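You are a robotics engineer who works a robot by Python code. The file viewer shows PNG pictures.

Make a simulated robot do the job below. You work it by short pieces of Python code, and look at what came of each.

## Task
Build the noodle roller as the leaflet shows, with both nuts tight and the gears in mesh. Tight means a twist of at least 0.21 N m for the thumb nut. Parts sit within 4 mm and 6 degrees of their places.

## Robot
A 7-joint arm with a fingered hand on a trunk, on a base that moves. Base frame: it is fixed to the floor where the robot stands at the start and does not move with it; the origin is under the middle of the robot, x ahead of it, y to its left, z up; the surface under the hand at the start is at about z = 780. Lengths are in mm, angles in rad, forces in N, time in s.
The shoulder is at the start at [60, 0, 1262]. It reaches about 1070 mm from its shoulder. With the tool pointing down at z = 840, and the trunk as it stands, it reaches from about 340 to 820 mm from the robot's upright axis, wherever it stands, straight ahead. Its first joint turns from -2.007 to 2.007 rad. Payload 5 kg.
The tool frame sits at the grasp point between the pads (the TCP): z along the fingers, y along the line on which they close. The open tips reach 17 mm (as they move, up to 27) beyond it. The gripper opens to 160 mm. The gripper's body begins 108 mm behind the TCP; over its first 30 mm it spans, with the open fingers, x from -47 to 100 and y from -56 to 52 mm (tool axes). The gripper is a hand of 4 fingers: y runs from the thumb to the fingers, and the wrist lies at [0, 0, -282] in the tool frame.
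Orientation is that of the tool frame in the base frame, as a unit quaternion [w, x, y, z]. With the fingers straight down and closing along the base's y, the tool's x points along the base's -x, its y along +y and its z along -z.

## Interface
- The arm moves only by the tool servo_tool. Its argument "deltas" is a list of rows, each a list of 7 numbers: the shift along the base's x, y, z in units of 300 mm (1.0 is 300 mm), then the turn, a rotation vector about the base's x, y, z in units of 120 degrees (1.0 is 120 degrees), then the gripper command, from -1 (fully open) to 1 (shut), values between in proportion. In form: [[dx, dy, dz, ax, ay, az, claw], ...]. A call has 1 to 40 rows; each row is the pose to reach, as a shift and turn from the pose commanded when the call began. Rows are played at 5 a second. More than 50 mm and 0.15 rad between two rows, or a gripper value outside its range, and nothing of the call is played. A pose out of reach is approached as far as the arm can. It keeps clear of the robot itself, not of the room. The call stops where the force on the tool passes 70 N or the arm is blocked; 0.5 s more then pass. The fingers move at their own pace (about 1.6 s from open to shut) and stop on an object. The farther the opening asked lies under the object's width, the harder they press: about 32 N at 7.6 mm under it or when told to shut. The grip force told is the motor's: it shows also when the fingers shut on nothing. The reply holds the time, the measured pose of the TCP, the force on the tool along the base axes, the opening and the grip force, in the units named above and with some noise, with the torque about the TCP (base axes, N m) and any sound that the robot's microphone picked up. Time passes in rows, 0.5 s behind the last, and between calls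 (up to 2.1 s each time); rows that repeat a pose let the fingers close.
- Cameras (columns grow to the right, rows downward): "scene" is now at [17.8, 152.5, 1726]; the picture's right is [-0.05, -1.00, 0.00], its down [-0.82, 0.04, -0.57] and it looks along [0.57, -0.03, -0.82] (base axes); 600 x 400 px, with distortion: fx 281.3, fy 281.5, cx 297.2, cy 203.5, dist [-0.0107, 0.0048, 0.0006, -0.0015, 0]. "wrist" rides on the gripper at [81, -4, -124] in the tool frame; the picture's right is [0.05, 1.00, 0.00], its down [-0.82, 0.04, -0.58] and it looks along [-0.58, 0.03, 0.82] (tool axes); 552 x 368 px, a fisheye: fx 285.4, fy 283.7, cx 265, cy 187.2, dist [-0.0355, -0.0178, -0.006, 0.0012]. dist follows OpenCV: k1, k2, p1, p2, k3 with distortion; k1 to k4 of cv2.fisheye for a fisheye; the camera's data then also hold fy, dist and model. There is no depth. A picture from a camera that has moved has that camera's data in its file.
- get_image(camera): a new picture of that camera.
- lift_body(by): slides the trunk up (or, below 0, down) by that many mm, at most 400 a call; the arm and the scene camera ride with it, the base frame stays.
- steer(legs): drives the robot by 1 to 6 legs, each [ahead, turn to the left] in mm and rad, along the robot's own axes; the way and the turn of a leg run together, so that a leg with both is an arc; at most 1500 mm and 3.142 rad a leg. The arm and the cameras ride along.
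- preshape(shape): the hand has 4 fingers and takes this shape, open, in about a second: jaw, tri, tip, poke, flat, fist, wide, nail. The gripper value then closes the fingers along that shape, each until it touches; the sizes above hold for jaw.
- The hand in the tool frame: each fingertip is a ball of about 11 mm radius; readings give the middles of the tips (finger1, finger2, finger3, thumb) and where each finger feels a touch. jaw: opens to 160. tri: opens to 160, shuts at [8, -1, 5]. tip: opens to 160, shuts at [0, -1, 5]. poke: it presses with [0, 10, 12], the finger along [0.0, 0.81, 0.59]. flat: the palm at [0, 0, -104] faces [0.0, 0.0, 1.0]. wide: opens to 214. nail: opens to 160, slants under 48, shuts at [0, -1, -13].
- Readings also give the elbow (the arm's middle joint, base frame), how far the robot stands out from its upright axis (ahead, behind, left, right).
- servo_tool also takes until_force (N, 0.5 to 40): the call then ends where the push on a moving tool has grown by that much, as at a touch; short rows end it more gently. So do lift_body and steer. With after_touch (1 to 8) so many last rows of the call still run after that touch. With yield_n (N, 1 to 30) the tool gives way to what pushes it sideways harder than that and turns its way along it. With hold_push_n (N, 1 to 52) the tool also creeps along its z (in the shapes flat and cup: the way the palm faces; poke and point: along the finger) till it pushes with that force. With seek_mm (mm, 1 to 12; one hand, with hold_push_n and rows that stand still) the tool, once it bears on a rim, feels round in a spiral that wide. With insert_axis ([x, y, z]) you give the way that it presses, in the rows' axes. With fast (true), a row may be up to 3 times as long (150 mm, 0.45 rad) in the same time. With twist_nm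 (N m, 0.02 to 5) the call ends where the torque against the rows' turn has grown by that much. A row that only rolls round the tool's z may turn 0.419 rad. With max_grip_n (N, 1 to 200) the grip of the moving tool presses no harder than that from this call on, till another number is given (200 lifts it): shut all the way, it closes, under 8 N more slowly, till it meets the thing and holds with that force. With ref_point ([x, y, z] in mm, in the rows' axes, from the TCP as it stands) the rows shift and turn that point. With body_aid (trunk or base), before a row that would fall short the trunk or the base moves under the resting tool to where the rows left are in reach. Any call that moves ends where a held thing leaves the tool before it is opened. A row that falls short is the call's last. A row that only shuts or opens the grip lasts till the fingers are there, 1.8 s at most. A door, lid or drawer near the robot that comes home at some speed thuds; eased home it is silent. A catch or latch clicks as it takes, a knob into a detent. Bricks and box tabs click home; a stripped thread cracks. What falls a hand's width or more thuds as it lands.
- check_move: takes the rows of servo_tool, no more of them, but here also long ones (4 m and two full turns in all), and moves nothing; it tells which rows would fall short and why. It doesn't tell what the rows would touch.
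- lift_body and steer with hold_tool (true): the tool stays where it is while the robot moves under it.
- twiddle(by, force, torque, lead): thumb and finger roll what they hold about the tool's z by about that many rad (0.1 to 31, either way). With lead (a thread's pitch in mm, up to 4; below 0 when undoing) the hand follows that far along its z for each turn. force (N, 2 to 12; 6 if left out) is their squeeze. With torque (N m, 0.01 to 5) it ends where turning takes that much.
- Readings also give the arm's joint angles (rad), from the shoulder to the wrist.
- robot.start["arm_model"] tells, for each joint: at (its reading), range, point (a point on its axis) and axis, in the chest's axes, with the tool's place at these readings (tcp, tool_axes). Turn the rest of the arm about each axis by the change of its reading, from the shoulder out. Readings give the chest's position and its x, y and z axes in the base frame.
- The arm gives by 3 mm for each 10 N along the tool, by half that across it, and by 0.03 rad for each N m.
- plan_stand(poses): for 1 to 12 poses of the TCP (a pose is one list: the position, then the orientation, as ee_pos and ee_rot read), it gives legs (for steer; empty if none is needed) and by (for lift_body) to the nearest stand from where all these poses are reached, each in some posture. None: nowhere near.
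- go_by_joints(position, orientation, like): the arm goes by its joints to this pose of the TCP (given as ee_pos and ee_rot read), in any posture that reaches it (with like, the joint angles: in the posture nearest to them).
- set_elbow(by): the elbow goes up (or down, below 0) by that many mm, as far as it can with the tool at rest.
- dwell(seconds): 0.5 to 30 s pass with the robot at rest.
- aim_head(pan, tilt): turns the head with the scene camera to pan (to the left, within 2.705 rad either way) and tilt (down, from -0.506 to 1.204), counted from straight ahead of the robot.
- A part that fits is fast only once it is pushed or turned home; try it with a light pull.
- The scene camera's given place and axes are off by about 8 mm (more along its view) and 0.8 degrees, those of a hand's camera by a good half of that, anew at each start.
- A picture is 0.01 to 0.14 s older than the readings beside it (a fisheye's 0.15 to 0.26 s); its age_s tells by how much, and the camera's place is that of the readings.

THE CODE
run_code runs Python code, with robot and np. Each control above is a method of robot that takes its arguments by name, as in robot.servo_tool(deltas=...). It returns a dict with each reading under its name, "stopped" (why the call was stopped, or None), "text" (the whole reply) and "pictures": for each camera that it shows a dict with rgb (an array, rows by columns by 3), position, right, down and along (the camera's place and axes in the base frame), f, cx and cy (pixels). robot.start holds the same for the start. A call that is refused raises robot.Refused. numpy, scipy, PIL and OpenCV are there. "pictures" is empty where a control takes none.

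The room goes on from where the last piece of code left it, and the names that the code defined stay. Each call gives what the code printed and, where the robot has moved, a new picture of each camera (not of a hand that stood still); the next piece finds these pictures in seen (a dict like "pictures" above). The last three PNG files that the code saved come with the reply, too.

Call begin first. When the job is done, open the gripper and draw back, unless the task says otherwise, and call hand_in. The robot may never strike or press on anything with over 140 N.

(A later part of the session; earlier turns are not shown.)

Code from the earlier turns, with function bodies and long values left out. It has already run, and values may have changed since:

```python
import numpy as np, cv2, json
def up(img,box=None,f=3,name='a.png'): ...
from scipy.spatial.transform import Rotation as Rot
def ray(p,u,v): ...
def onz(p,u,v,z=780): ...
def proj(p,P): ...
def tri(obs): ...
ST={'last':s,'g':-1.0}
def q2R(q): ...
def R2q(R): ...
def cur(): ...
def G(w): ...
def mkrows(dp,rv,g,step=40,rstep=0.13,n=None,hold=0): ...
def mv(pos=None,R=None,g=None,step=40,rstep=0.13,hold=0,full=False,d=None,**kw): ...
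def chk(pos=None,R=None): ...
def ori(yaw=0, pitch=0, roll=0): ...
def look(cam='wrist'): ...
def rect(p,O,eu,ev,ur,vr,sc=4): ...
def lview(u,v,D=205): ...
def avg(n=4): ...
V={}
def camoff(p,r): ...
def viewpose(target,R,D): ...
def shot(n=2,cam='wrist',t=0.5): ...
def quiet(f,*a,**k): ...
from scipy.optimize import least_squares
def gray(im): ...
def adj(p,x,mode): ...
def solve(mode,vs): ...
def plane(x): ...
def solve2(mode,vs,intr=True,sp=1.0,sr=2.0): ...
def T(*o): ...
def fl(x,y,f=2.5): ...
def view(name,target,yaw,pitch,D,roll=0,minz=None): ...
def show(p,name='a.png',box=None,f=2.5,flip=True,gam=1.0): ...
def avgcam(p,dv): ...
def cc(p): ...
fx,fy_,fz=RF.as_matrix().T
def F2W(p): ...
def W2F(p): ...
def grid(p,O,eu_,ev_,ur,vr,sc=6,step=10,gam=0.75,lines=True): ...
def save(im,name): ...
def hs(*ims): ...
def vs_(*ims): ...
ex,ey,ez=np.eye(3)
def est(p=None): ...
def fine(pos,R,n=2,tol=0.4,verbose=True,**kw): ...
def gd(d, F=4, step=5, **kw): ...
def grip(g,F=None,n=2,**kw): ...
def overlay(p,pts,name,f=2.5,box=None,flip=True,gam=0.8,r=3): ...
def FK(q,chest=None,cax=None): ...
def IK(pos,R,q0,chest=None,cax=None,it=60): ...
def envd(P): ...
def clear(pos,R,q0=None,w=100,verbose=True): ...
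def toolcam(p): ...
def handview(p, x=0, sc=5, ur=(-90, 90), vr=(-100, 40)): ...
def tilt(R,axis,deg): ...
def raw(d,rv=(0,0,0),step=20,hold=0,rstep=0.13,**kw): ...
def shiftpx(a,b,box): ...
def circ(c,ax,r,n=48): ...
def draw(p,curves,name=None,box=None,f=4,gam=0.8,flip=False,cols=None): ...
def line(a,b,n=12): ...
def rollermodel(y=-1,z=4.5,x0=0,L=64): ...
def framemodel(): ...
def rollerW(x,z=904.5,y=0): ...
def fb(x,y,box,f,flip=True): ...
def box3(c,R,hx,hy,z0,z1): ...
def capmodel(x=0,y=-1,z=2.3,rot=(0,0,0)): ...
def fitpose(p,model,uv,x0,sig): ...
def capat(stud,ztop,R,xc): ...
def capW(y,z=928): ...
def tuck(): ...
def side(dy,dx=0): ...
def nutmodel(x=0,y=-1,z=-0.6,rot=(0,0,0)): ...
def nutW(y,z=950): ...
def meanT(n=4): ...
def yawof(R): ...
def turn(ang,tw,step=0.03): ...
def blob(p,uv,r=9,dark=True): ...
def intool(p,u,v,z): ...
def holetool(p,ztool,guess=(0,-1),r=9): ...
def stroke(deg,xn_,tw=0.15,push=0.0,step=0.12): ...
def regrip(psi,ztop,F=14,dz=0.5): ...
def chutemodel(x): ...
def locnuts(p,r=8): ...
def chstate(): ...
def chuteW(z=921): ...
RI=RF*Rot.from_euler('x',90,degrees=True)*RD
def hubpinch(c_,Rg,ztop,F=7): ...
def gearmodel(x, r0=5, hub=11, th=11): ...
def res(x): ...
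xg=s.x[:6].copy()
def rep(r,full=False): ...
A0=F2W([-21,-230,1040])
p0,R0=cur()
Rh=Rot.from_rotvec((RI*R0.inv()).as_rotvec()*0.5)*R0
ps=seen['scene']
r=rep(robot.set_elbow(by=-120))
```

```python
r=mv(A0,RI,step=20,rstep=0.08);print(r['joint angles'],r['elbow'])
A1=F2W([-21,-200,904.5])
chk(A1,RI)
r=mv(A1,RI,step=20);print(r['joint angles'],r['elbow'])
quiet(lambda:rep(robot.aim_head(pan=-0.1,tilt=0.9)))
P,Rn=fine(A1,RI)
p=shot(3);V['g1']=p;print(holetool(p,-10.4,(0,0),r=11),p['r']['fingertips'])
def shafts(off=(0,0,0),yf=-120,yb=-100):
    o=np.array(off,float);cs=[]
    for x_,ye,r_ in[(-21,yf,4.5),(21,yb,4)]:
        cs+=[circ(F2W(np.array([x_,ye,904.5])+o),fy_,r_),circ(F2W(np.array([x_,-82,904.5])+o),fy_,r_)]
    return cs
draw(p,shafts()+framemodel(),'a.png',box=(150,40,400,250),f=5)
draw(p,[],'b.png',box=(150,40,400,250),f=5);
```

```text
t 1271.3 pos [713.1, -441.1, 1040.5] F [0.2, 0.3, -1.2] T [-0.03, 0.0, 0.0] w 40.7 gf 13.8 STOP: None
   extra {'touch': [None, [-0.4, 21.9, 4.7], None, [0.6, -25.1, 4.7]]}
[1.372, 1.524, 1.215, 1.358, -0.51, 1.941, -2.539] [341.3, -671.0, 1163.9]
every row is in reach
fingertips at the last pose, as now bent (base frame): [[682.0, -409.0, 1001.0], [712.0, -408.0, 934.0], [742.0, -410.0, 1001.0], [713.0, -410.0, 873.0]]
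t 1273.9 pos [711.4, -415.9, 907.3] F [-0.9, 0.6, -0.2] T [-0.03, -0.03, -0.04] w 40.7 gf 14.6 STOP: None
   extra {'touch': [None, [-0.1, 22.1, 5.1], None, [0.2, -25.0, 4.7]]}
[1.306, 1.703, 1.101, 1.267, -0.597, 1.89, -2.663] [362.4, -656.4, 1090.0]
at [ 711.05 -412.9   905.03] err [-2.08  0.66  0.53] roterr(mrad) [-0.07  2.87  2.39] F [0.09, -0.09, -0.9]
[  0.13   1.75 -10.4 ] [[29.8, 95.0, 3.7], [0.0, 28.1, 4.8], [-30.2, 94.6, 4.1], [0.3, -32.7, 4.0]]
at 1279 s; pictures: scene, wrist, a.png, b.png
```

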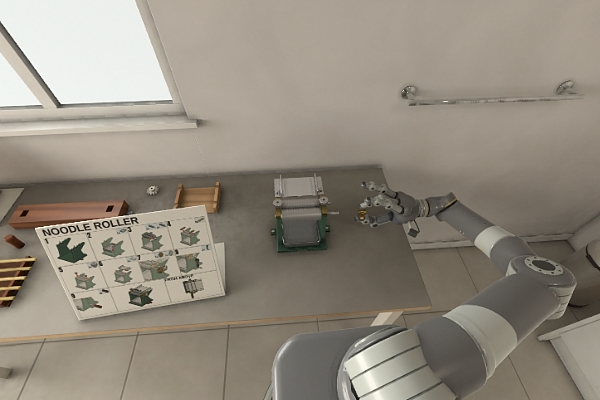

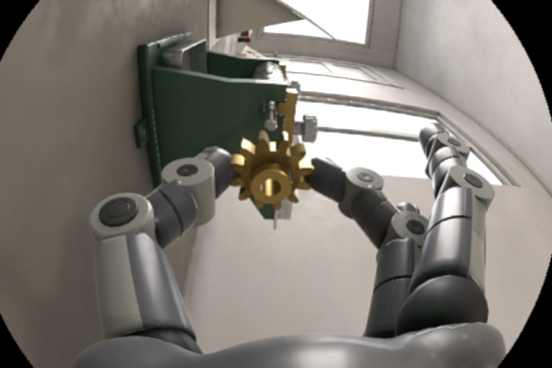

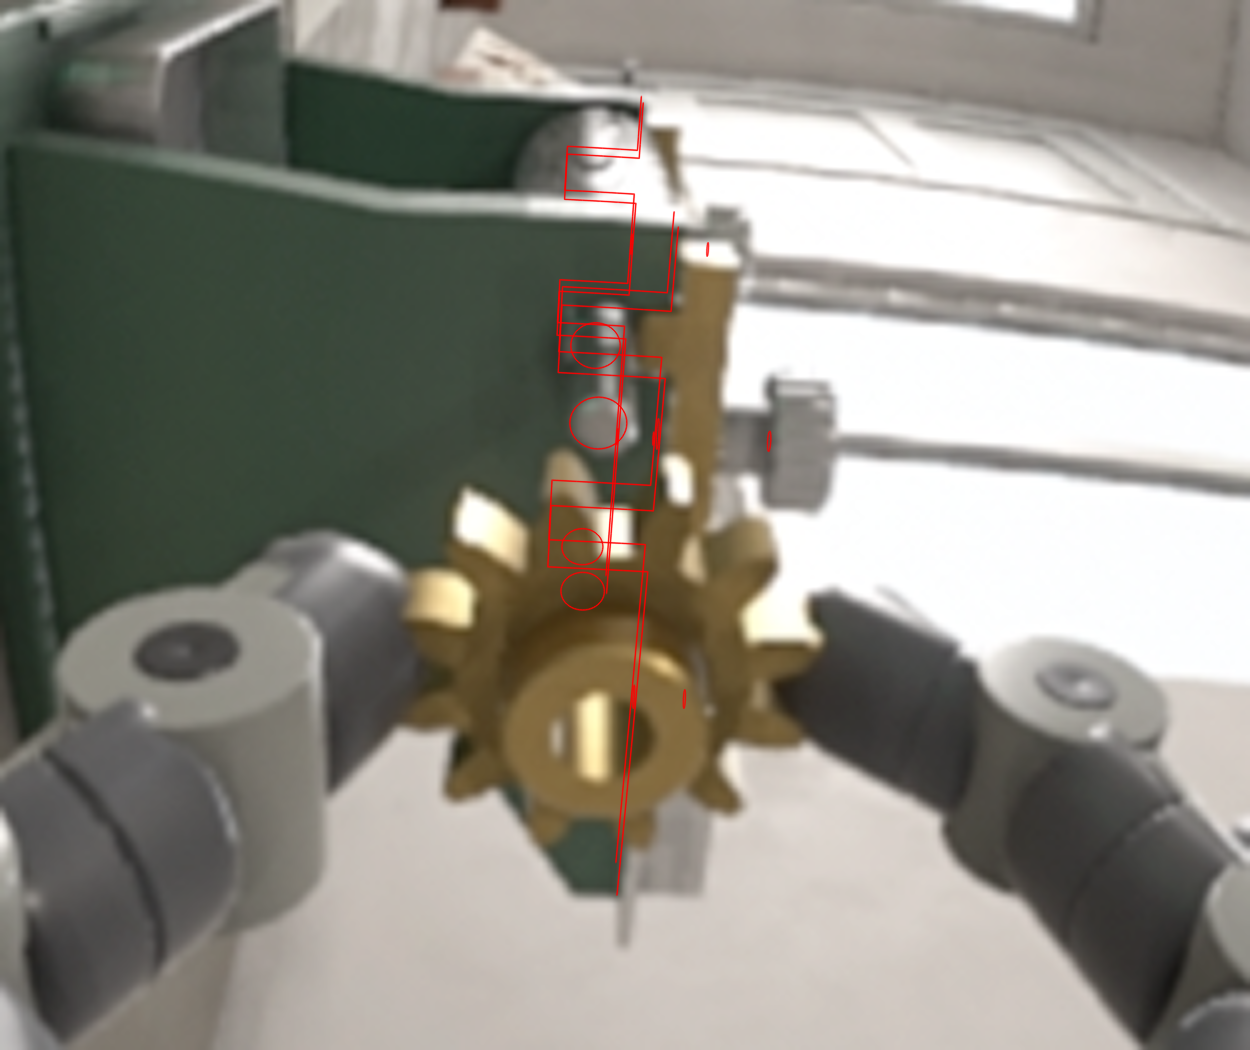

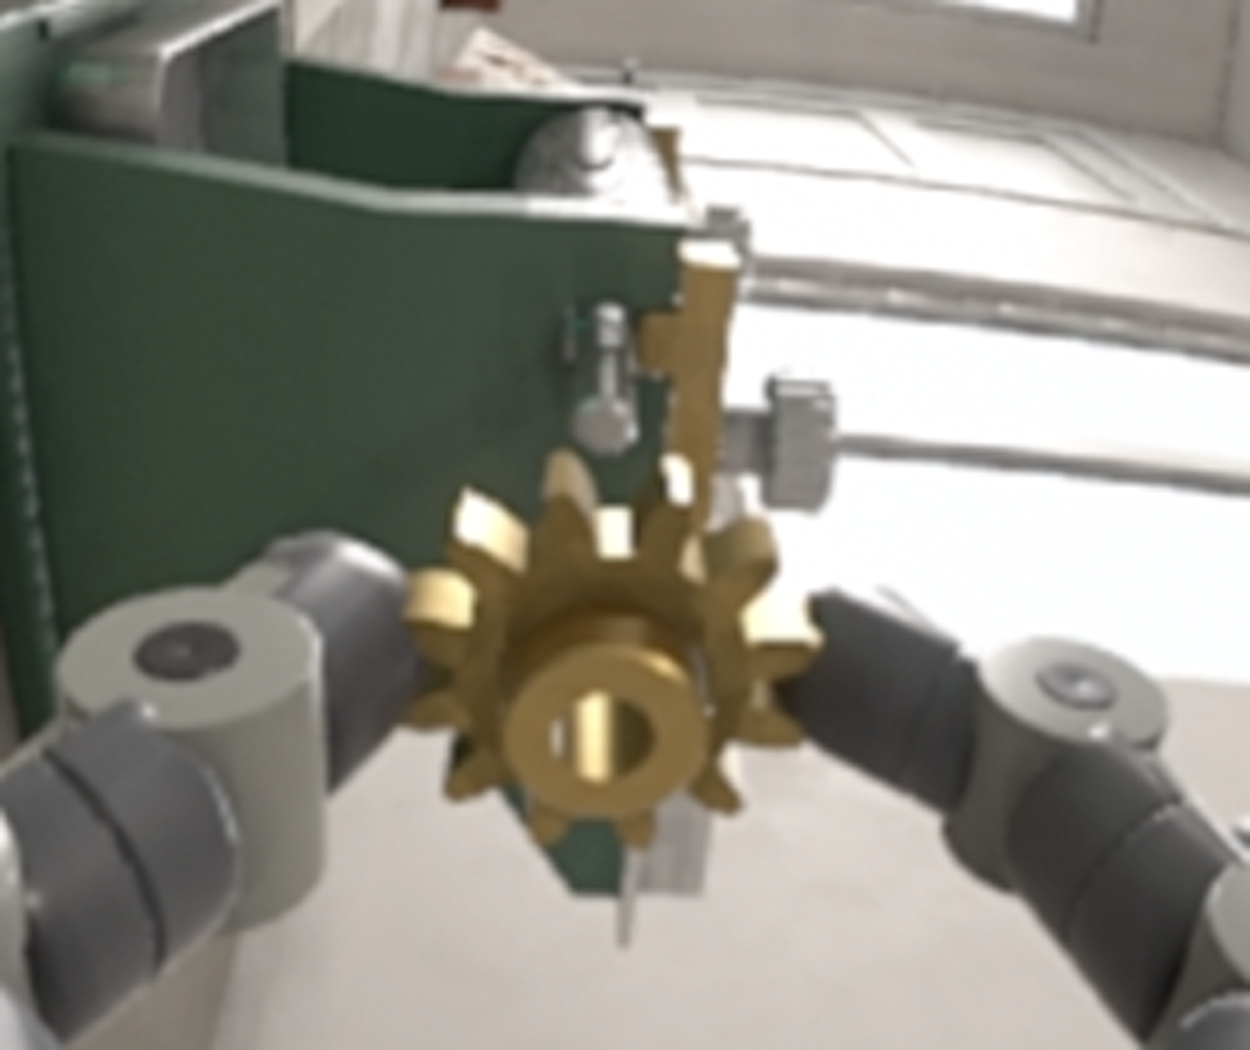

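```python
def gearmodel(x,r0=5,hub=10.2,th=10,rt=23.4,rh=10.5):
    R=Rot.from_rotvec(np.radians(x[3:6]));f=lambda a:R.apply(a)+np.array(x[:3])
    cs=[f(circ([0,0,-hub],ez,r0)),f(circ([0,0,-hub],ez,rh))]
    for k in range(12):
        a=np.radians(15+30*k);u=np.array([np.cos(a),np.sin(a),0]);cs.append(f(np.vstack([line(u*20,u*rt,3),line(u*rt,u*rt+[0,0,th],3)])))
    return cs
q=toolcam(p)
draw(q,gearmodel(xg),'a.png',box=(215,95,330,220),f=9,gam=0.6)
draw(q,[],'b.png',box=(215,95,330,220),f=9,gam=0.6);
```

```text
at 1279 s; pictures: a.png, b.png
```

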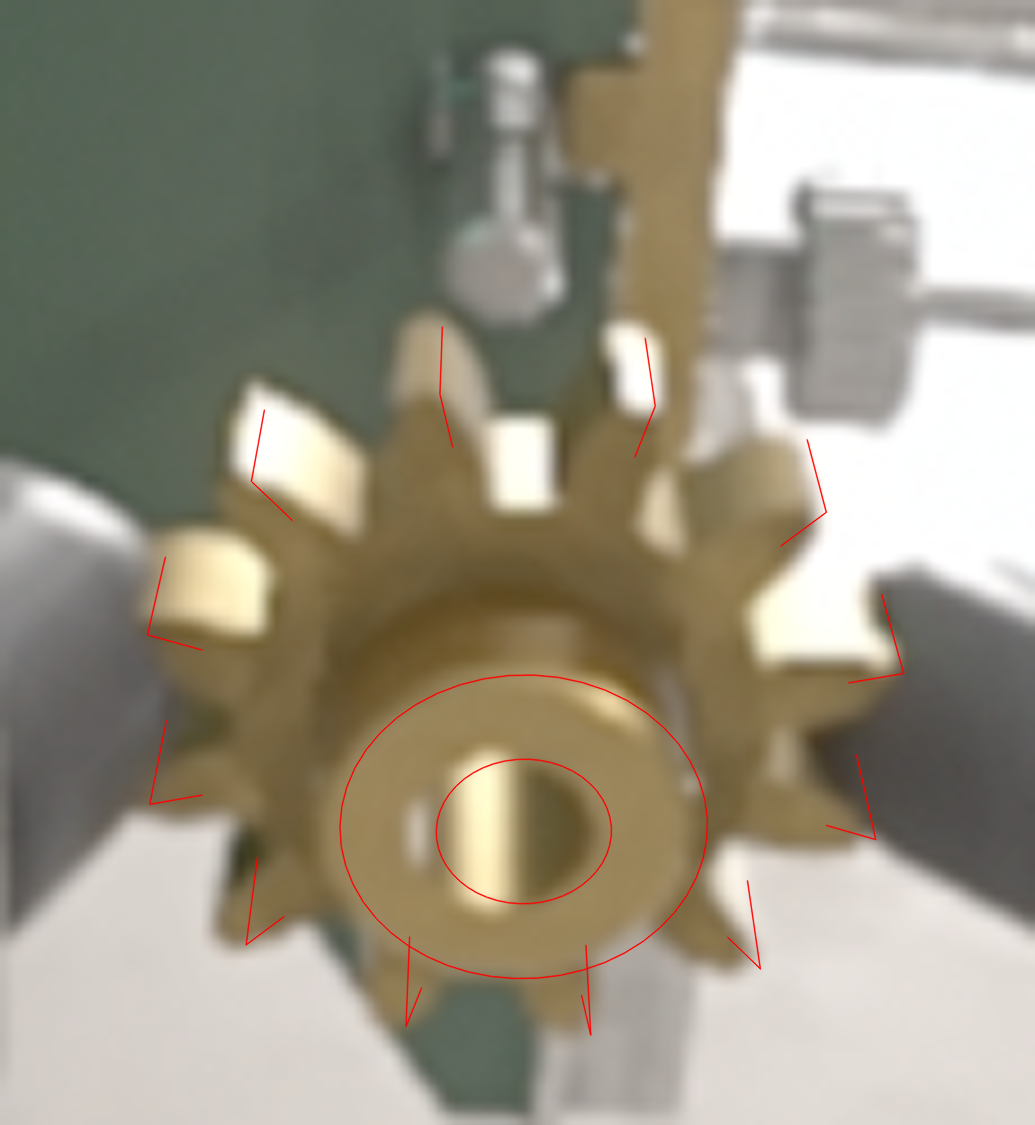

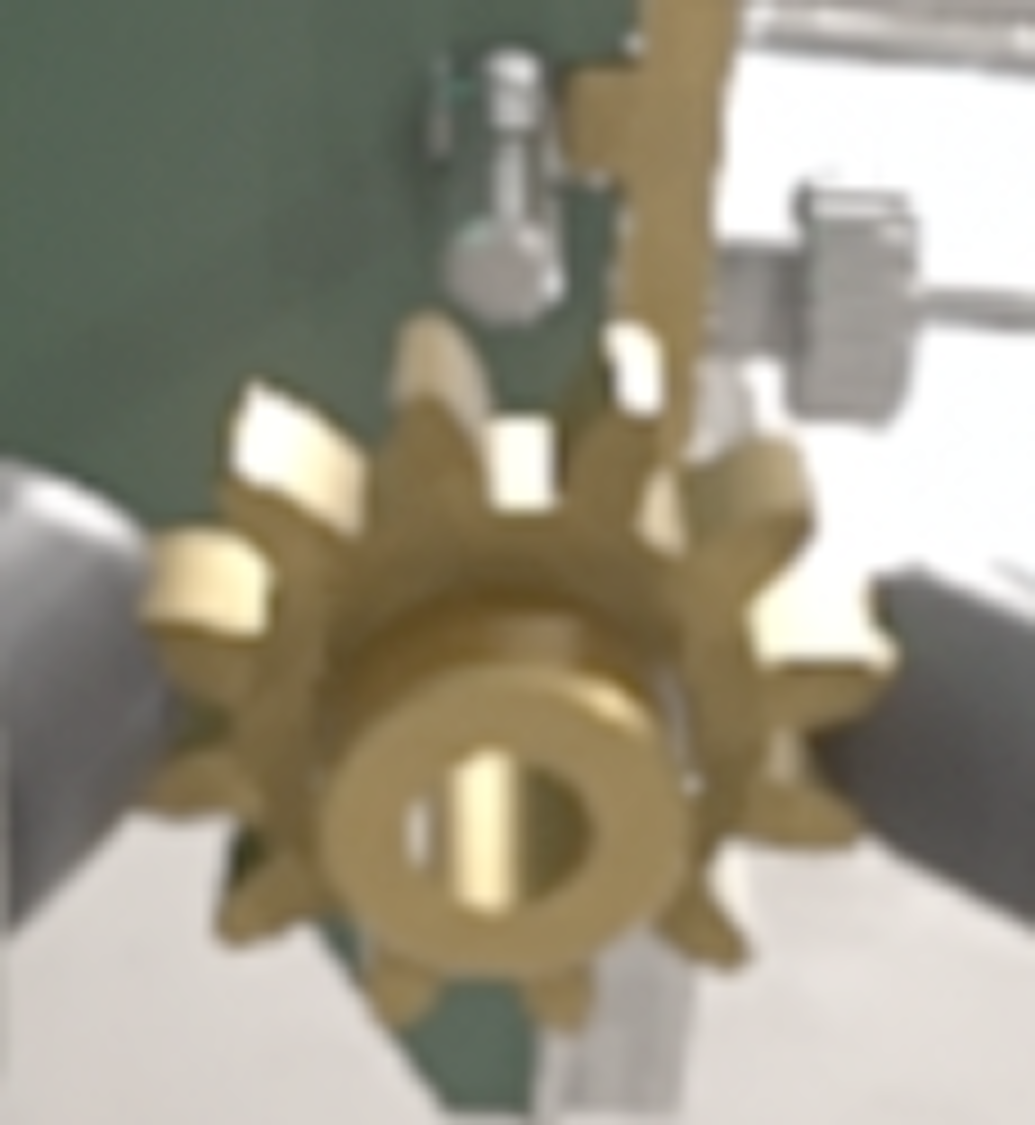

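```python
def fitgear(p,tips,hubc,f,org,prior=(0,-1,0),rt=23.4,hub=10.2):
    q=toolcam(p);cv=lambda v:((np.array(v)+.5)/f-.5)+org
    uv=np.array([cv(v) for v in tips.values()]+[cv(hubc)])
    m=np.array([[rt*np.cos(np.radians(a)),rt*np.sin(np.radians(a)),0] for a in tips]+[[0,0,-hub]])
    wt=np.r_[np.ones(len(tips))/0.5,1/0.25][:,None]
    def rs(x):
        return np.r_[((proj(q,Rot.from_rotvec(np.radians(x[3:6])).apply(m)+x[:3])-uv)*wt).ravel(),(x[:3]-prior)/[1,1,1.5],x[3:5]/8,x[5]/20]
    s_=least_squares(rs,np.zeros(6));print('gear',s_.x,'rms',np.sqrt(np.mean(s_.fun**2)).round(2));return s_.x
xg=fitgear(p,{15:(640,412),-15:(422,398),45:(808,520),-45:(226,482),75:(892,675),-75:(140,628),105:(855,830),-105:(143,795),135:(738,962),-135:(225,938),165:(572,1033),-165:(398,1027)},(506,829),9,[215,95])
P,Rn=est(p)
uv=(np.array([505,272])+.5)/9-.5+[215,95]
def onplane(p,uv,yfr):
    o,d=ray(cc(p),*uv);o2=W2F(o);d2=W2F(o+d)-o2;return o2+d2*(yfr-o2[1])/d2[1]
print(onplane(p,uv,-120),W2F(P))
A2=F2W([-21,-148,905.3+0.8])
P,Rn=fine(A2,RI,n=3)
p=shot(3);V['g2']=p
draw(p,shafts(),'a.png',box=(215,95,330,220),f=9,gam=0.6);
```

```text
gear [-0.81 -0.77  0.77 -0.98 -0.67 -0.23] rms 1.0
[ -20.52 -120.    905.71] [ -23.04 -199.37  905.03]
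at [ 714.28 -361.08  906.95] err [0.37 0.49 0.85] roterr(mrad) [-0.71  1.94 -8.31] F [-0.29, 0.04, -1.37]
at 1285 s; pictures: scene, wrist, a.png
```

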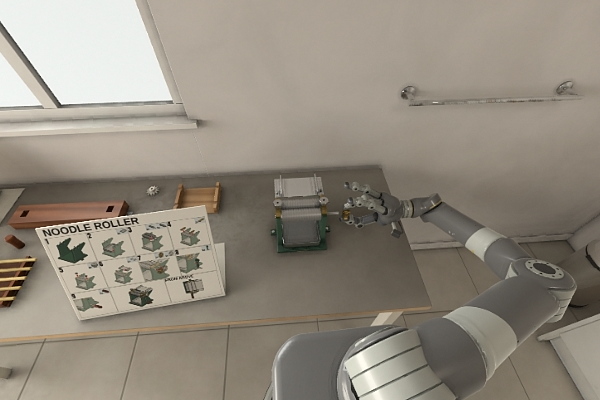

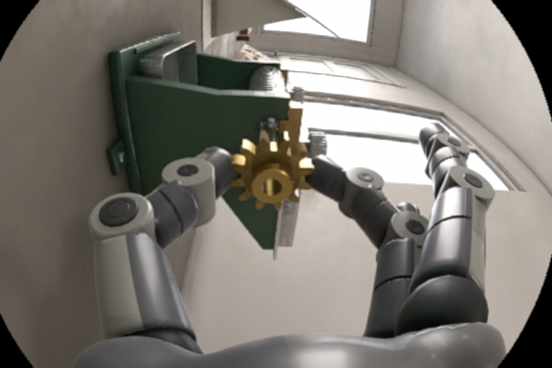

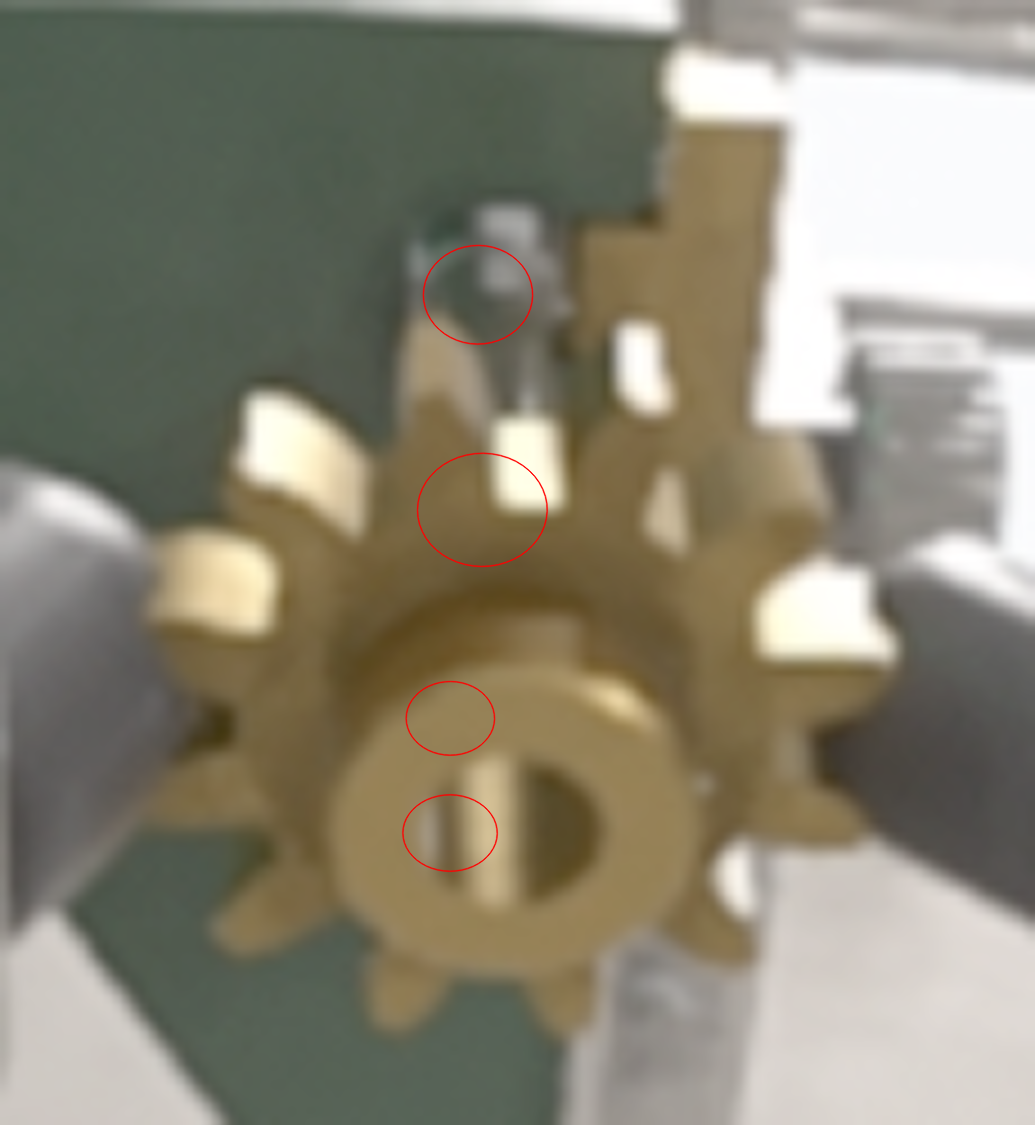

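```python
def fr(r=None):
    r=ST['last'] if r is None else r
    F=np.array(r.get('mean force',r['ft_force']));return 'frame pos %s F %s'%(W2F(r['ee_pos']).round(1),np.array([F@fx,F@fy_,F[2]]).round(1))
F0=np.array(robot.dwell(seconds=1)['mean force']);print(F0)
r=raw(fy_*12+[0,0,-0.5],step=4,until_force=3);print(fr(),r['stopped'])
r=raw(fy_*14,step=2,until_force=3);print(fr(),r['stopped'])
p=shot(2);print(fr(),W2F(est(p)[0]),p['r']['torque'],p['r']['fingertips'])
draw(p,[],'a.png',box=(215,95,330,220),f=9,gam=0.6);
```

```text
[-0.02  0.01 -1.21]
frame pos [ -19.7 -136.2  904.9] F [-0.1  0.3 -2. ] None
frame pos [ -19.6 -130.7  906.8] F [-1.5 -2.2 -2.2] stopped in row 5: the force on the tool changed by as much as was asked; the commanded pose now lies on the row's line, as far along as the tool got
frame pos [ -19.6 -130.8  906.9] F [-1.1 -1.6 -3. ] [ -19.17 -130.37  906.56] [-0.06, -0.01, 0.0] [[29.8, 95.0, 3.7], [0.3, 28.4, 6.0], [-30.2, 94.6, 4.1], [0.3, -32.7, 4.0]]
at 1289 s; pictures: scene, wrist, a.png
```

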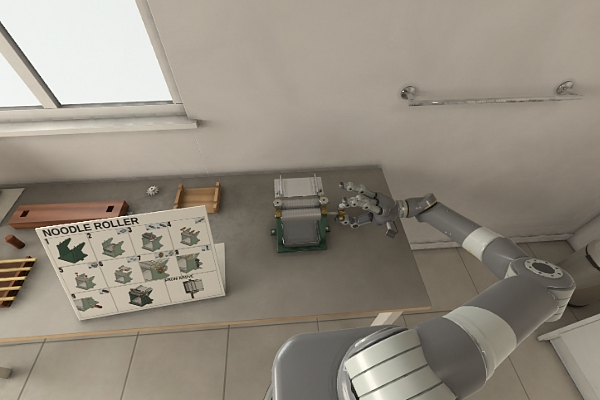

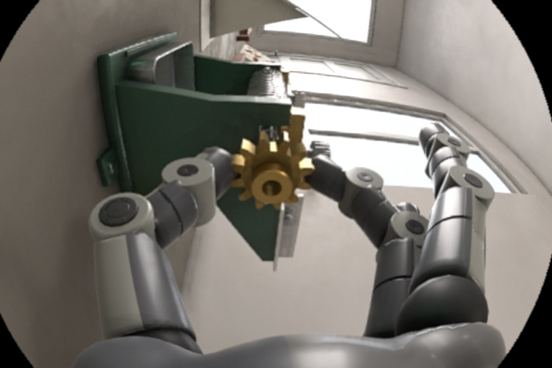

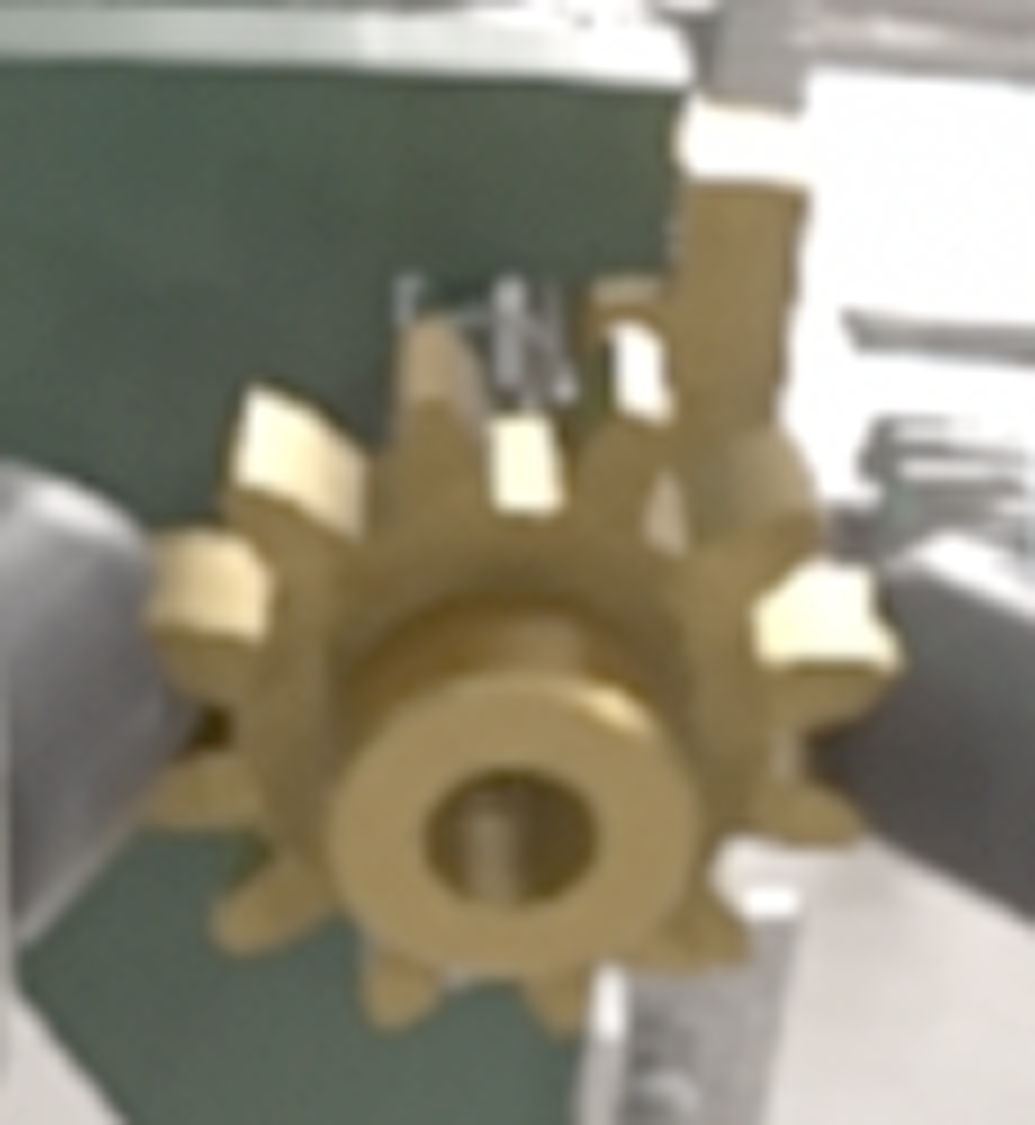

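```python
def Ff(r=None):
    r=ST['last'] if r is None else r
    F=np.array(r.get('mean force',r['ft_force']))-F0;return np.array([F@fx,F@fy_,F[2]])
def fv(v): return fx*v[0]+fy_*v[1]+np.array([0,0,v[2]])
def creep(n,adv,Fmax=4,k=0.3,ylim=0,lim=1.0):
    for i in range(n):
        F=Ff();lat=np.clip(k*F[[0,2]],-lim,lim);lat[np.abs(F[[0,2]])<0.5]=0
        y=W2F(ST['last']['ee_pos'])[1]
        a=min(adv,ylim-y) if F[1]>-Fmax else 0
        if ylim-y<0.3: break
        r=raw(fv([lat[0],a,lat[1]]),hold=3);print(W2F(r['ee_pos']).round(1),Ff().round(1),r['torque'],r['grip_width'],r['stopped'])
        if r['stopped']: break
r=raw(fv([-1,0,-1]),hold=3);print(fr(),Ff())
creep(6,1.5,ylim=-110)
```

```text
frame pos [ -20.5 -131.3  906.9] F [ 0.4 -1.1 -1.6] [ 0.44 -1.12 -0.42]
[ -20.2 -128.8  905.7] [-0.  -0.   0.2] [0.01, 0.0, 0.03] 39.5 None
[ -20.4 -126.7  905. ] [-1.1 -0.8  0.3] [0.03, -0.01, 0.06] 39.5 None
[ -20.3 -126.4  905.8] [-0.6 -0.3  1.3] [0.0, -0.04, 0.03] 39.5 None
[ -20.9 -123.8  905.6] [-0.8 -0.5 -1. ] [0.02, 0.01, -0.02] 39.5 None
[ -22.3 -122.7  905.5] [ 0.5 -0.3 -0.3] [0.0, 0.01, 0.02] 39.5 None
[ -20.2 -120.6  906.9] [-0.3 -0.4 -1.2] [-0.01, -0.05, 0.0] 39.5 None
at 1295 s; pictures: scene, wrist
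```

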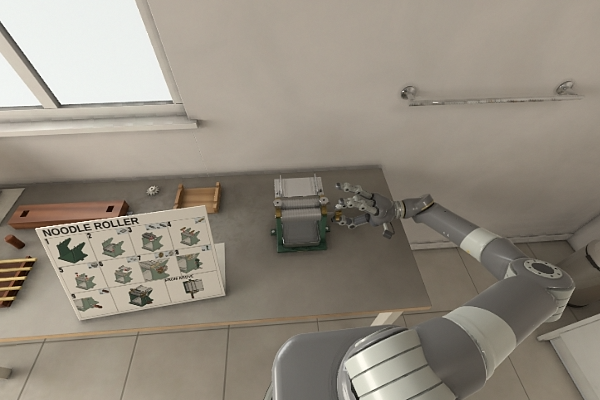

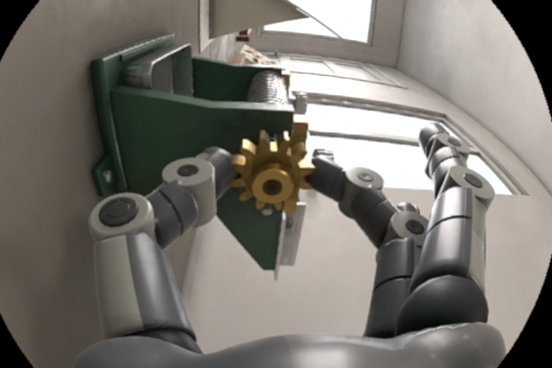

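```python
creep(9,2.2,ylim=-101.5,k=0.25)
p=shot(2);print(fr(),W2F(est(p)[0]),p['r']['torque'],p['r']['fingertips'],p['r']['touch'])
draw(p,[],'a.png',box=(195,95,350,230),f=7,gam=0.6);
```

```text
[ -20.8 -117.7  905.6] [0.5 0.  0.2] [0.03, 0.01, -0.01] 39.5 None
[ -20.8 -117.5  905.8] [ 0.2 -0.6  1.4] [0.07, -0.01, 0.0] 39.0 None
[ -20.3 -114.9  905.6] [-0.  -0.1  0. ] [0.0, 0.0, 0.01] 38.9 None
[ -20.9 -112.8  906.7] [0.7 0.7 0.3] [-0.02, 0.0, 0.03] 38.9 None
[ -20.3 -110.5  905.2] [ 0.1 -0.4  1.4] [-0.02, 0.02, 0.0] 38.9 None
[ -21.8 -107.7  904.1] [-0.1  0.4  0. ] [-0.01, 0.01, -0.01] 38.9 None
[ -20.8 -106.1  906.5] [-0.7 -0.2  0.1] [-0.02, -0.02, 0.02] 38.9 None
[ -21.8 -104.2  907.1] [-0.1 -0.1 -1. ] [-0.02, 0.01, 0.02] 38.9 None
[ -21.3 -100.   907.4] [ 0.3  0.1 -0.2] [0.01, 0.0, -0.03] 38.9 None
frame pos [ -21.3 -100.   907.4] F [-0. -0. -1.] [ -21.19 -100.39  906.52] [0.01, 0.0, -0.01] [[29.8, 95.0, 3.7], [0.3, 28.4, 6.0], [-30.2, 94.6, 4.1], [0.3, -32.7, 4.0]] [None, [-0.4, 22.1, 6.2], None, [-1.1, -24.2, 4.3]]
at 1304 s; pictures: scene, wrist, a.png
```

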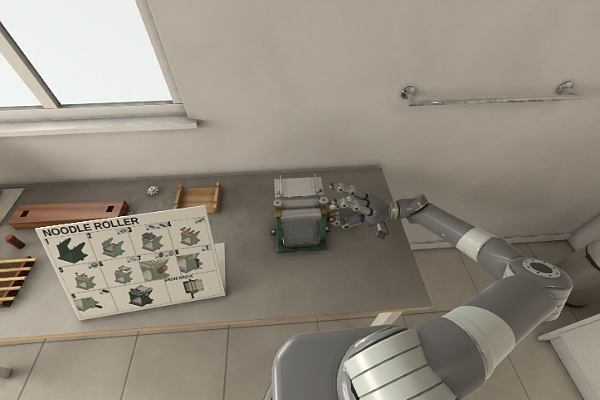

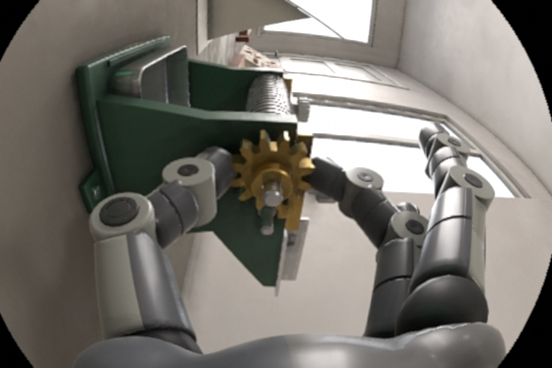

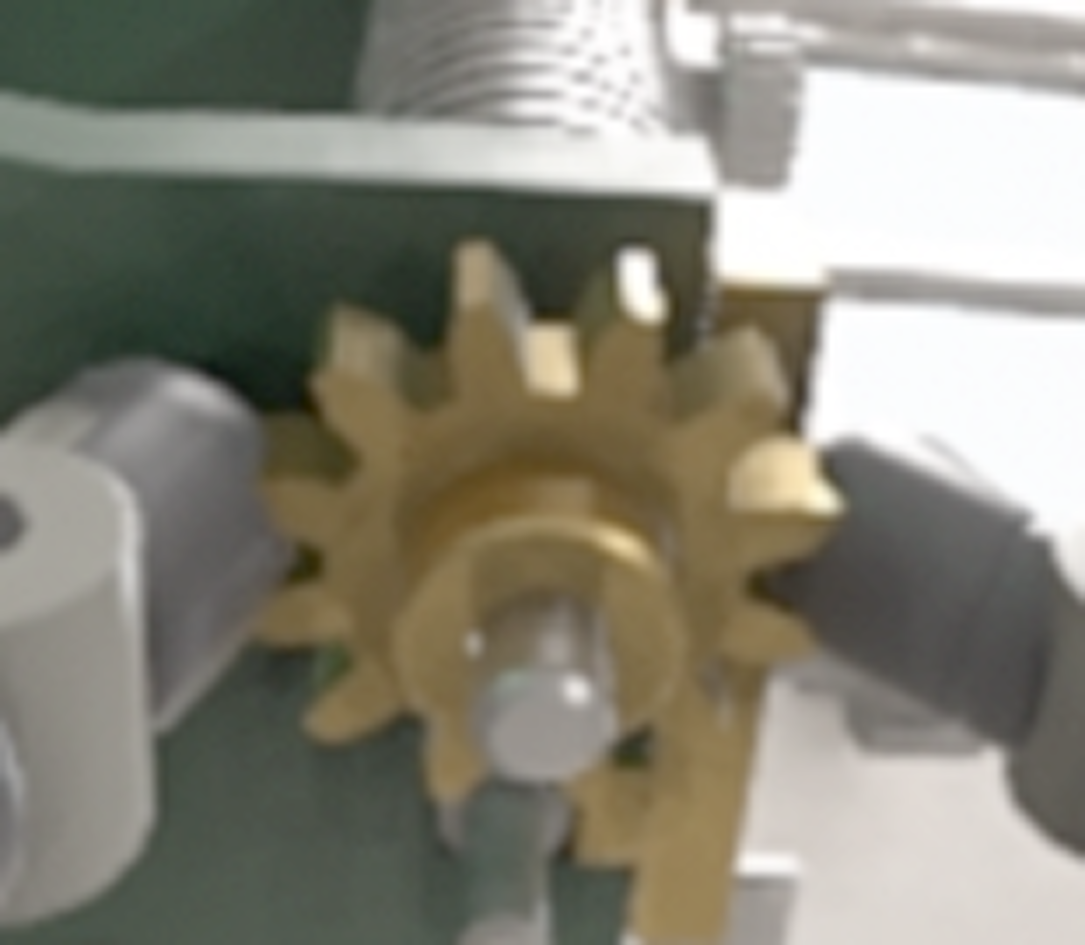

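```python
r=raw(fy_*8,step=1,until_force=3);print(fr(),r['stopped'],r['torque'],r.get('touch'))
r=robot.dwell(seconds=0.6);ST['last']=r;print(fr(),Ff(),r['torque'],r.get('touch'),r['text'][-300:])
```

```text
frame pos [-20.9 -99.4 905.3] F [ 0.1 -0.6  0.9] stopped in row 6: the force on the tool changed by as much as was asked; the commanded pose now lies on the row's line, as far along as the tool got [0.0, 0.0, -0.01] [None, [0.0, 23.2, 5.4], None, [0.0, -25.2, 5.1]]
frame pos [-20.9 -99.5 905.3] F [-0.2 -0.6  0.2] [-0.21 -0.56  1.42] [-0.01, 0.03, -0.04] [None, [-0.4, 23.3, 5.4], None, [-0.2, -25.5, 5.3]] 0.0, -654.3, 1082.5]
trunk travel left (down, up): [-771.0, 219.0]
robot x, y, heading: [165.0, -300.4, 0.01]
stands out: [609.0, 302.0, 345.0, 424.0]
chest position: [162.4, -302.2, 1162.7]
chest axes: [[1.0, 0.0087, 0.0], [-0.0087, 1.0, 0.0002], [0.0, -0.0002, 1.0]]
head pan, tilt: [-0.098, 0.899]
at 1306 s; pictures: scene, wrist
```

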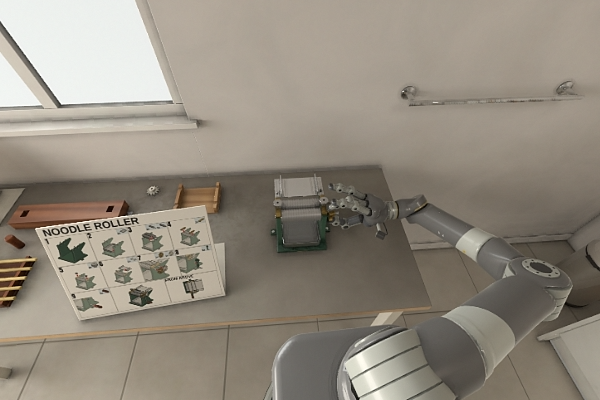

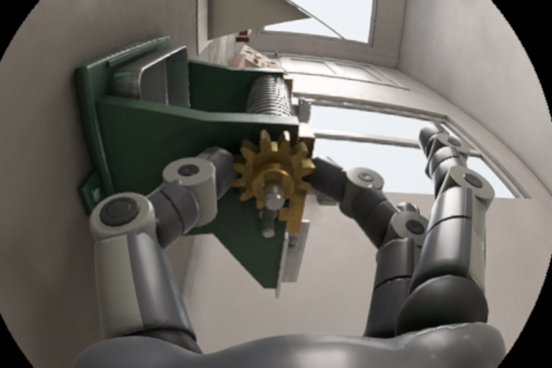

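```python
r=raw(-fy_*2,hold=1)
r=grip(G(58),n=3)
r=raw(-fy_*20,step=4,until_force=4);print(fr(),r['stopped'])
r=raw(-fy_*25,step=10,hold=1);print(fr(),r['stopped'])
p=shot(3);V['g3']=p;print(W2F(est(p)[0]))
def gearW(xf,yface,roll=0,z=905.7,**kw):
    cs=gearmodel([0,0,0,0,0,roll],**kw);o=F2W([xf,yface,z]);return [RI.apply(c_)+o for c_ in cs]
draw(p,gearW(-20.7,-101),'a.png',box=(195,75,350,210),f=7,gam=0.6);
```

```text
t 1308.2 pos [714.7, -313.5, 904.9] F [0.0, 0.8, -0.7] T [0.02, 0.03, 0.0] w 58.1 gf 0.1 STOP: None
   extra {'mean force': [0.07, 0.34, 0.17]}
   tips [[30.0, 123.8, -13.8], [0.7, 40.4, 6.3], [-30.3, 113.8, -6.4], [-0.1, -42.0, 3.9]] {}
frame pos [ -19.2 -120.7  905.7] F [ 0.2 -0.6 -0.6] None
frame pos [ -21.7 -147.   905. ] F [-0.1 -0.1 -0.7] None
[ -21.6  -145.95  905.1 ]
at 1311 s; pictures: scene, wrist, a.png
```

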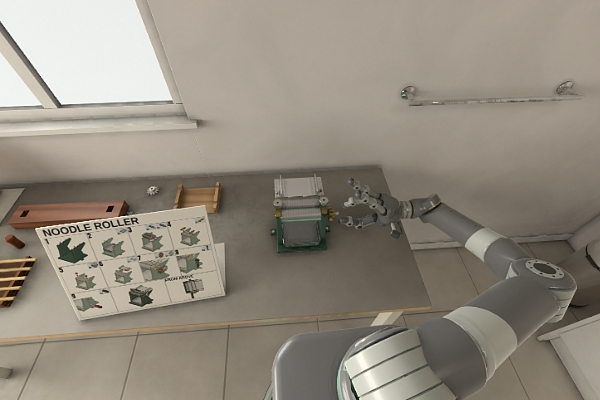

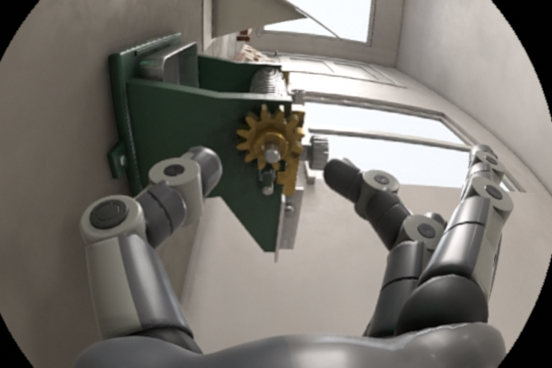

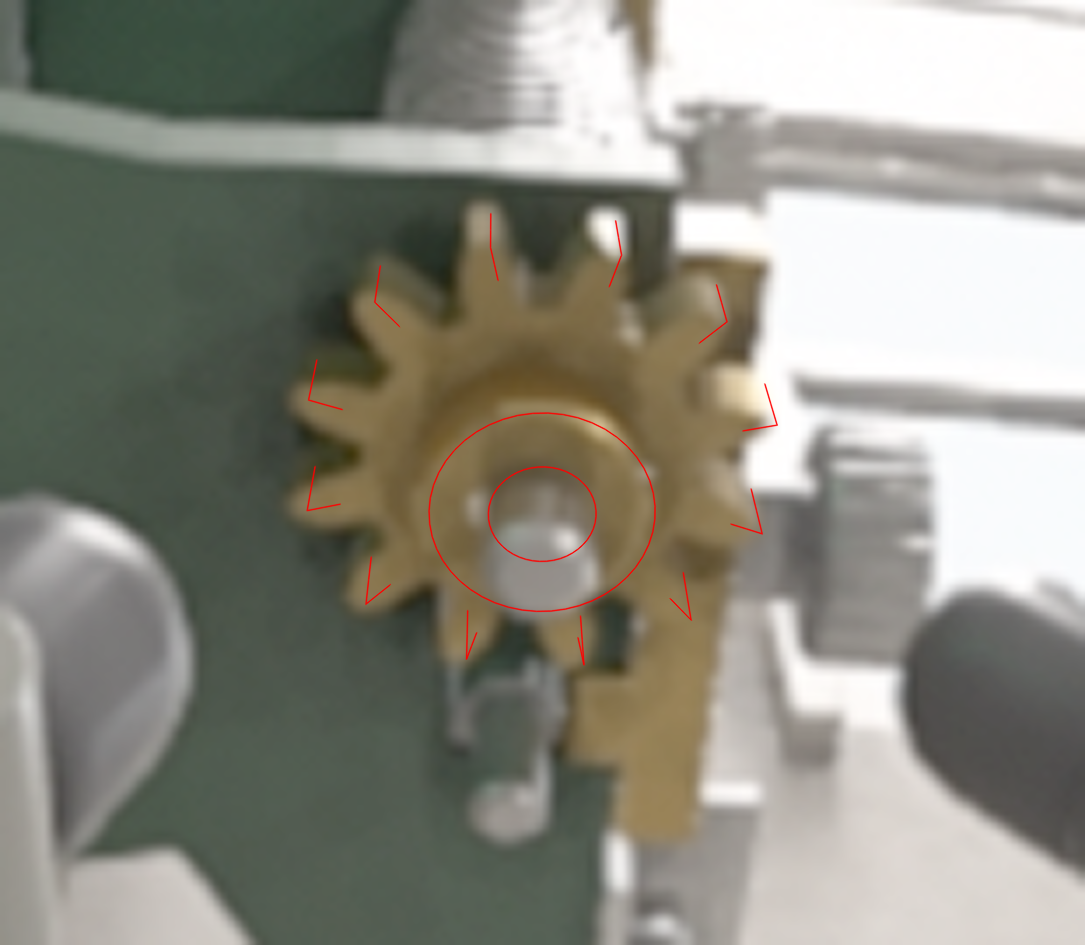

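```python
r=grip(G(15),F=30,n=4)
P,Rn=fine(F2W([-20.8,-140,906.3]),RI,n=2)
r=robot.dwell(seconds=1);F0=np.array(r['mean force']);print(F0)
r=raw(fy_*30,step=3,until_force=2.5);print(fr(),r['stopped'],r['torque'],r.get('touch'))
p=shot(2);print(W2F(est(p)[0]),Ff())
draw(p,[],'a.png',box=(195,95,350,230),f=7,gam=0.6);
```

```text
t 1313.0 pos [713.3, -360.2, 905.1] F [0.5, -0.1, -1.0] T [-0.03, 0.0, 0.02] w 13.4 gf 0.1 STOP: None
   extra {'mean force': [-0.11, 0.1, 0.11]}
   tips [[29.1, 124.2, -15.1], [0.7, 17.1, 6.0], [-30.3, 123.9, -14.9], [0.0, -19.6, 4.7]] {}
at [ 714.04 -353.07  906.59] err [-0.19  0.5   0.29] roterr(mrad) [ 0.24 -6.52  3.47] F [0.07, 0.4, 0.06]
[-0.1   0.33  0.07]
frame pos [ -20.1 -116.8  908.1] F [ 0.1 -2.  -0.1] stopped in row 10: the force on the tool changed by as much as was asked; the commanded pose now lies on the row's line, as far along as the tool got [-0.01, 0.01, 0.0] [None, None, None, [0.4, -13.7, 12.9]]
[ -20.71 -117.34  907.7 ] [-0.19 -2.21 -0.17]
at 1320 s; pictures: scene, wrist, a.png
```

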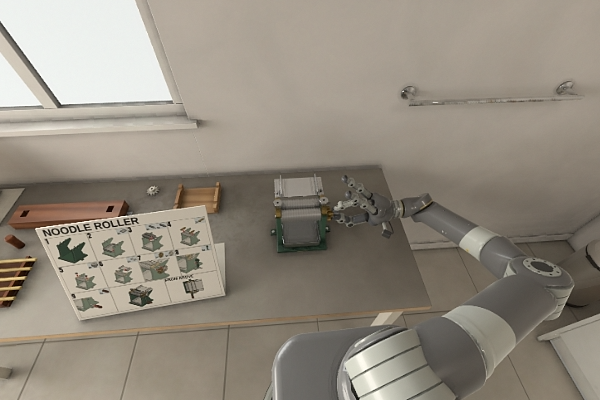

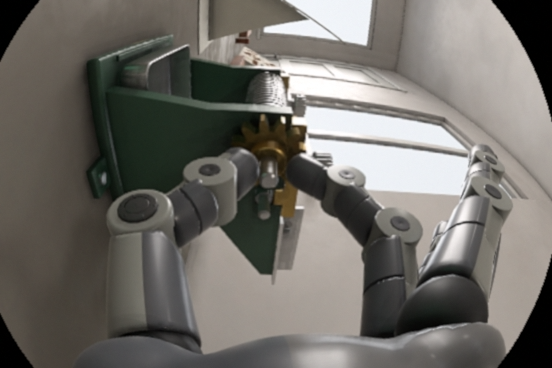

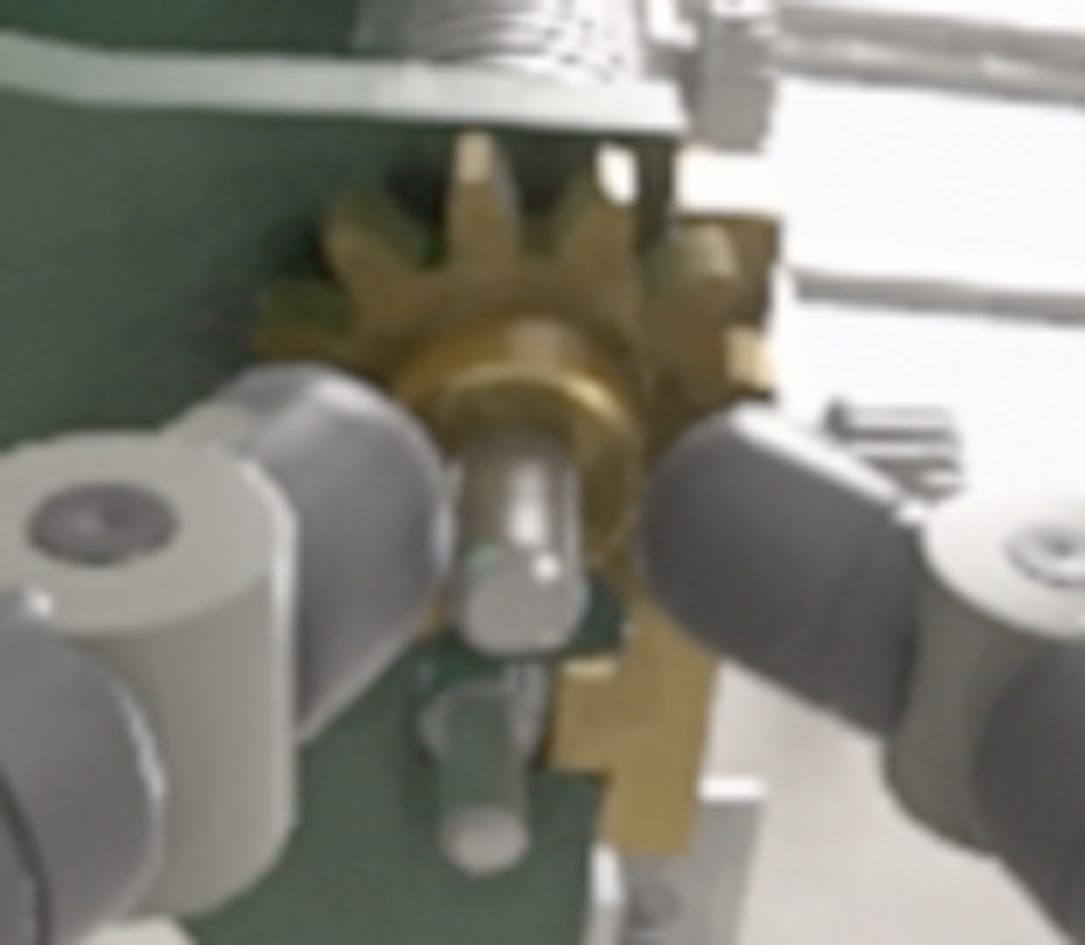

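```python
r=raw(fv([0,-1,-2.2]),hold=2);print(fr(),r.get('touch'))
for i in range(9):
    r=raw(fy_*1.3,hold=3);print(W2F(r['ee_pos']).round(1),Ff().round(1),r['torque'],r['grip_width'],r.get('touch'),r['stopped'],r.get('sound'),[l for l in r['text'].split('\n') if 'sound' in l or 'click' in l or 'hear' in l])
    if Ff()[1]<-16 or r['stopped']: break
p=shot(2);print(W2F(est(p)[0]),Ff())
draw(p,[],'a.png',box=(195,95,350,230),f=7,gam=0.6);
```

```text
frame pos [ -20.7 -116.8  905.5] F [-0.2  0.3  0.2] None
[ -22.4 -116.6  904.8] [ 0.1 -0.6 -0.4] [0.01, -0.01, -0.02] 14.6 None None None []
[ -21.4 -115.3  905.5] [ 0.2 -1.6  0.3] [-0.02, -0.05, 0.0] 14.5 [None, [0.7, 9.9, 12.4], None, [-0.8, -11.5, 12.3]] None None []
[ -21.4 -114.6  906.4] [-0.2 -2.2 -0. ] [-0.02, -0.01, 0.0] 15.3 [None, [1.0, 9.3, 10.6], None, [-0.6, -10.9, 10.6]] None None []
[ -20.2 -114.   904.9] [-0.1 -3.4 -0. ] [0.03, -0.01, -0.03] 15.3 [None, [0.0, 10.8, 10.7], None, [-0.9, -11.4, 9.5]] None None []
[ -19.9 -113.6  904.6] [-0.5 -5.7 -0. ] [0.01, -0.03, 0.03] 14.3 [None, [0.9, 9.9, 9.5], None, [-0.8, -11.2, 10.2]] None None []
[ -20.6 -112.1  904.2] [ 0.6 -5.7  0.4] [0.05, 0.0, 0.01] 14.9 [None, [0.8, 11.1, 10.0], None, [-1.5, -11.1, 10.2]] None None []
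[ -20.6 -112.4  905.4] [-1.  -8.4  0.2] [-0.02, 0.03, 0.04] 15.2 [None, [1.8, 10.5, 8.8], None, [0.2, -12.3, 11.7]] None None []
[ -20.6 -112.2  905.6] [ -0.2 -11.5  -1.1] [-0.12, 0.01, -0.04] 15.5 [None, [1.0, 9.4, 9.4], None, [-0.3, -15.4, 13.4]] None None []
[ -20.6 -112.1  905.8] [ -0.9 -13.1  -1.2] [-0.13, -0.01, -0.02] 15.5 [None, [1.3, 10.9, 8.9], None, [0.2, -17.5, 14.6]] None None []
[ -20.23 -111.86  904.92] [ -0.55 -13.76  -1.15]
at 1331 s; pictures: scene, wrist, a.png
```

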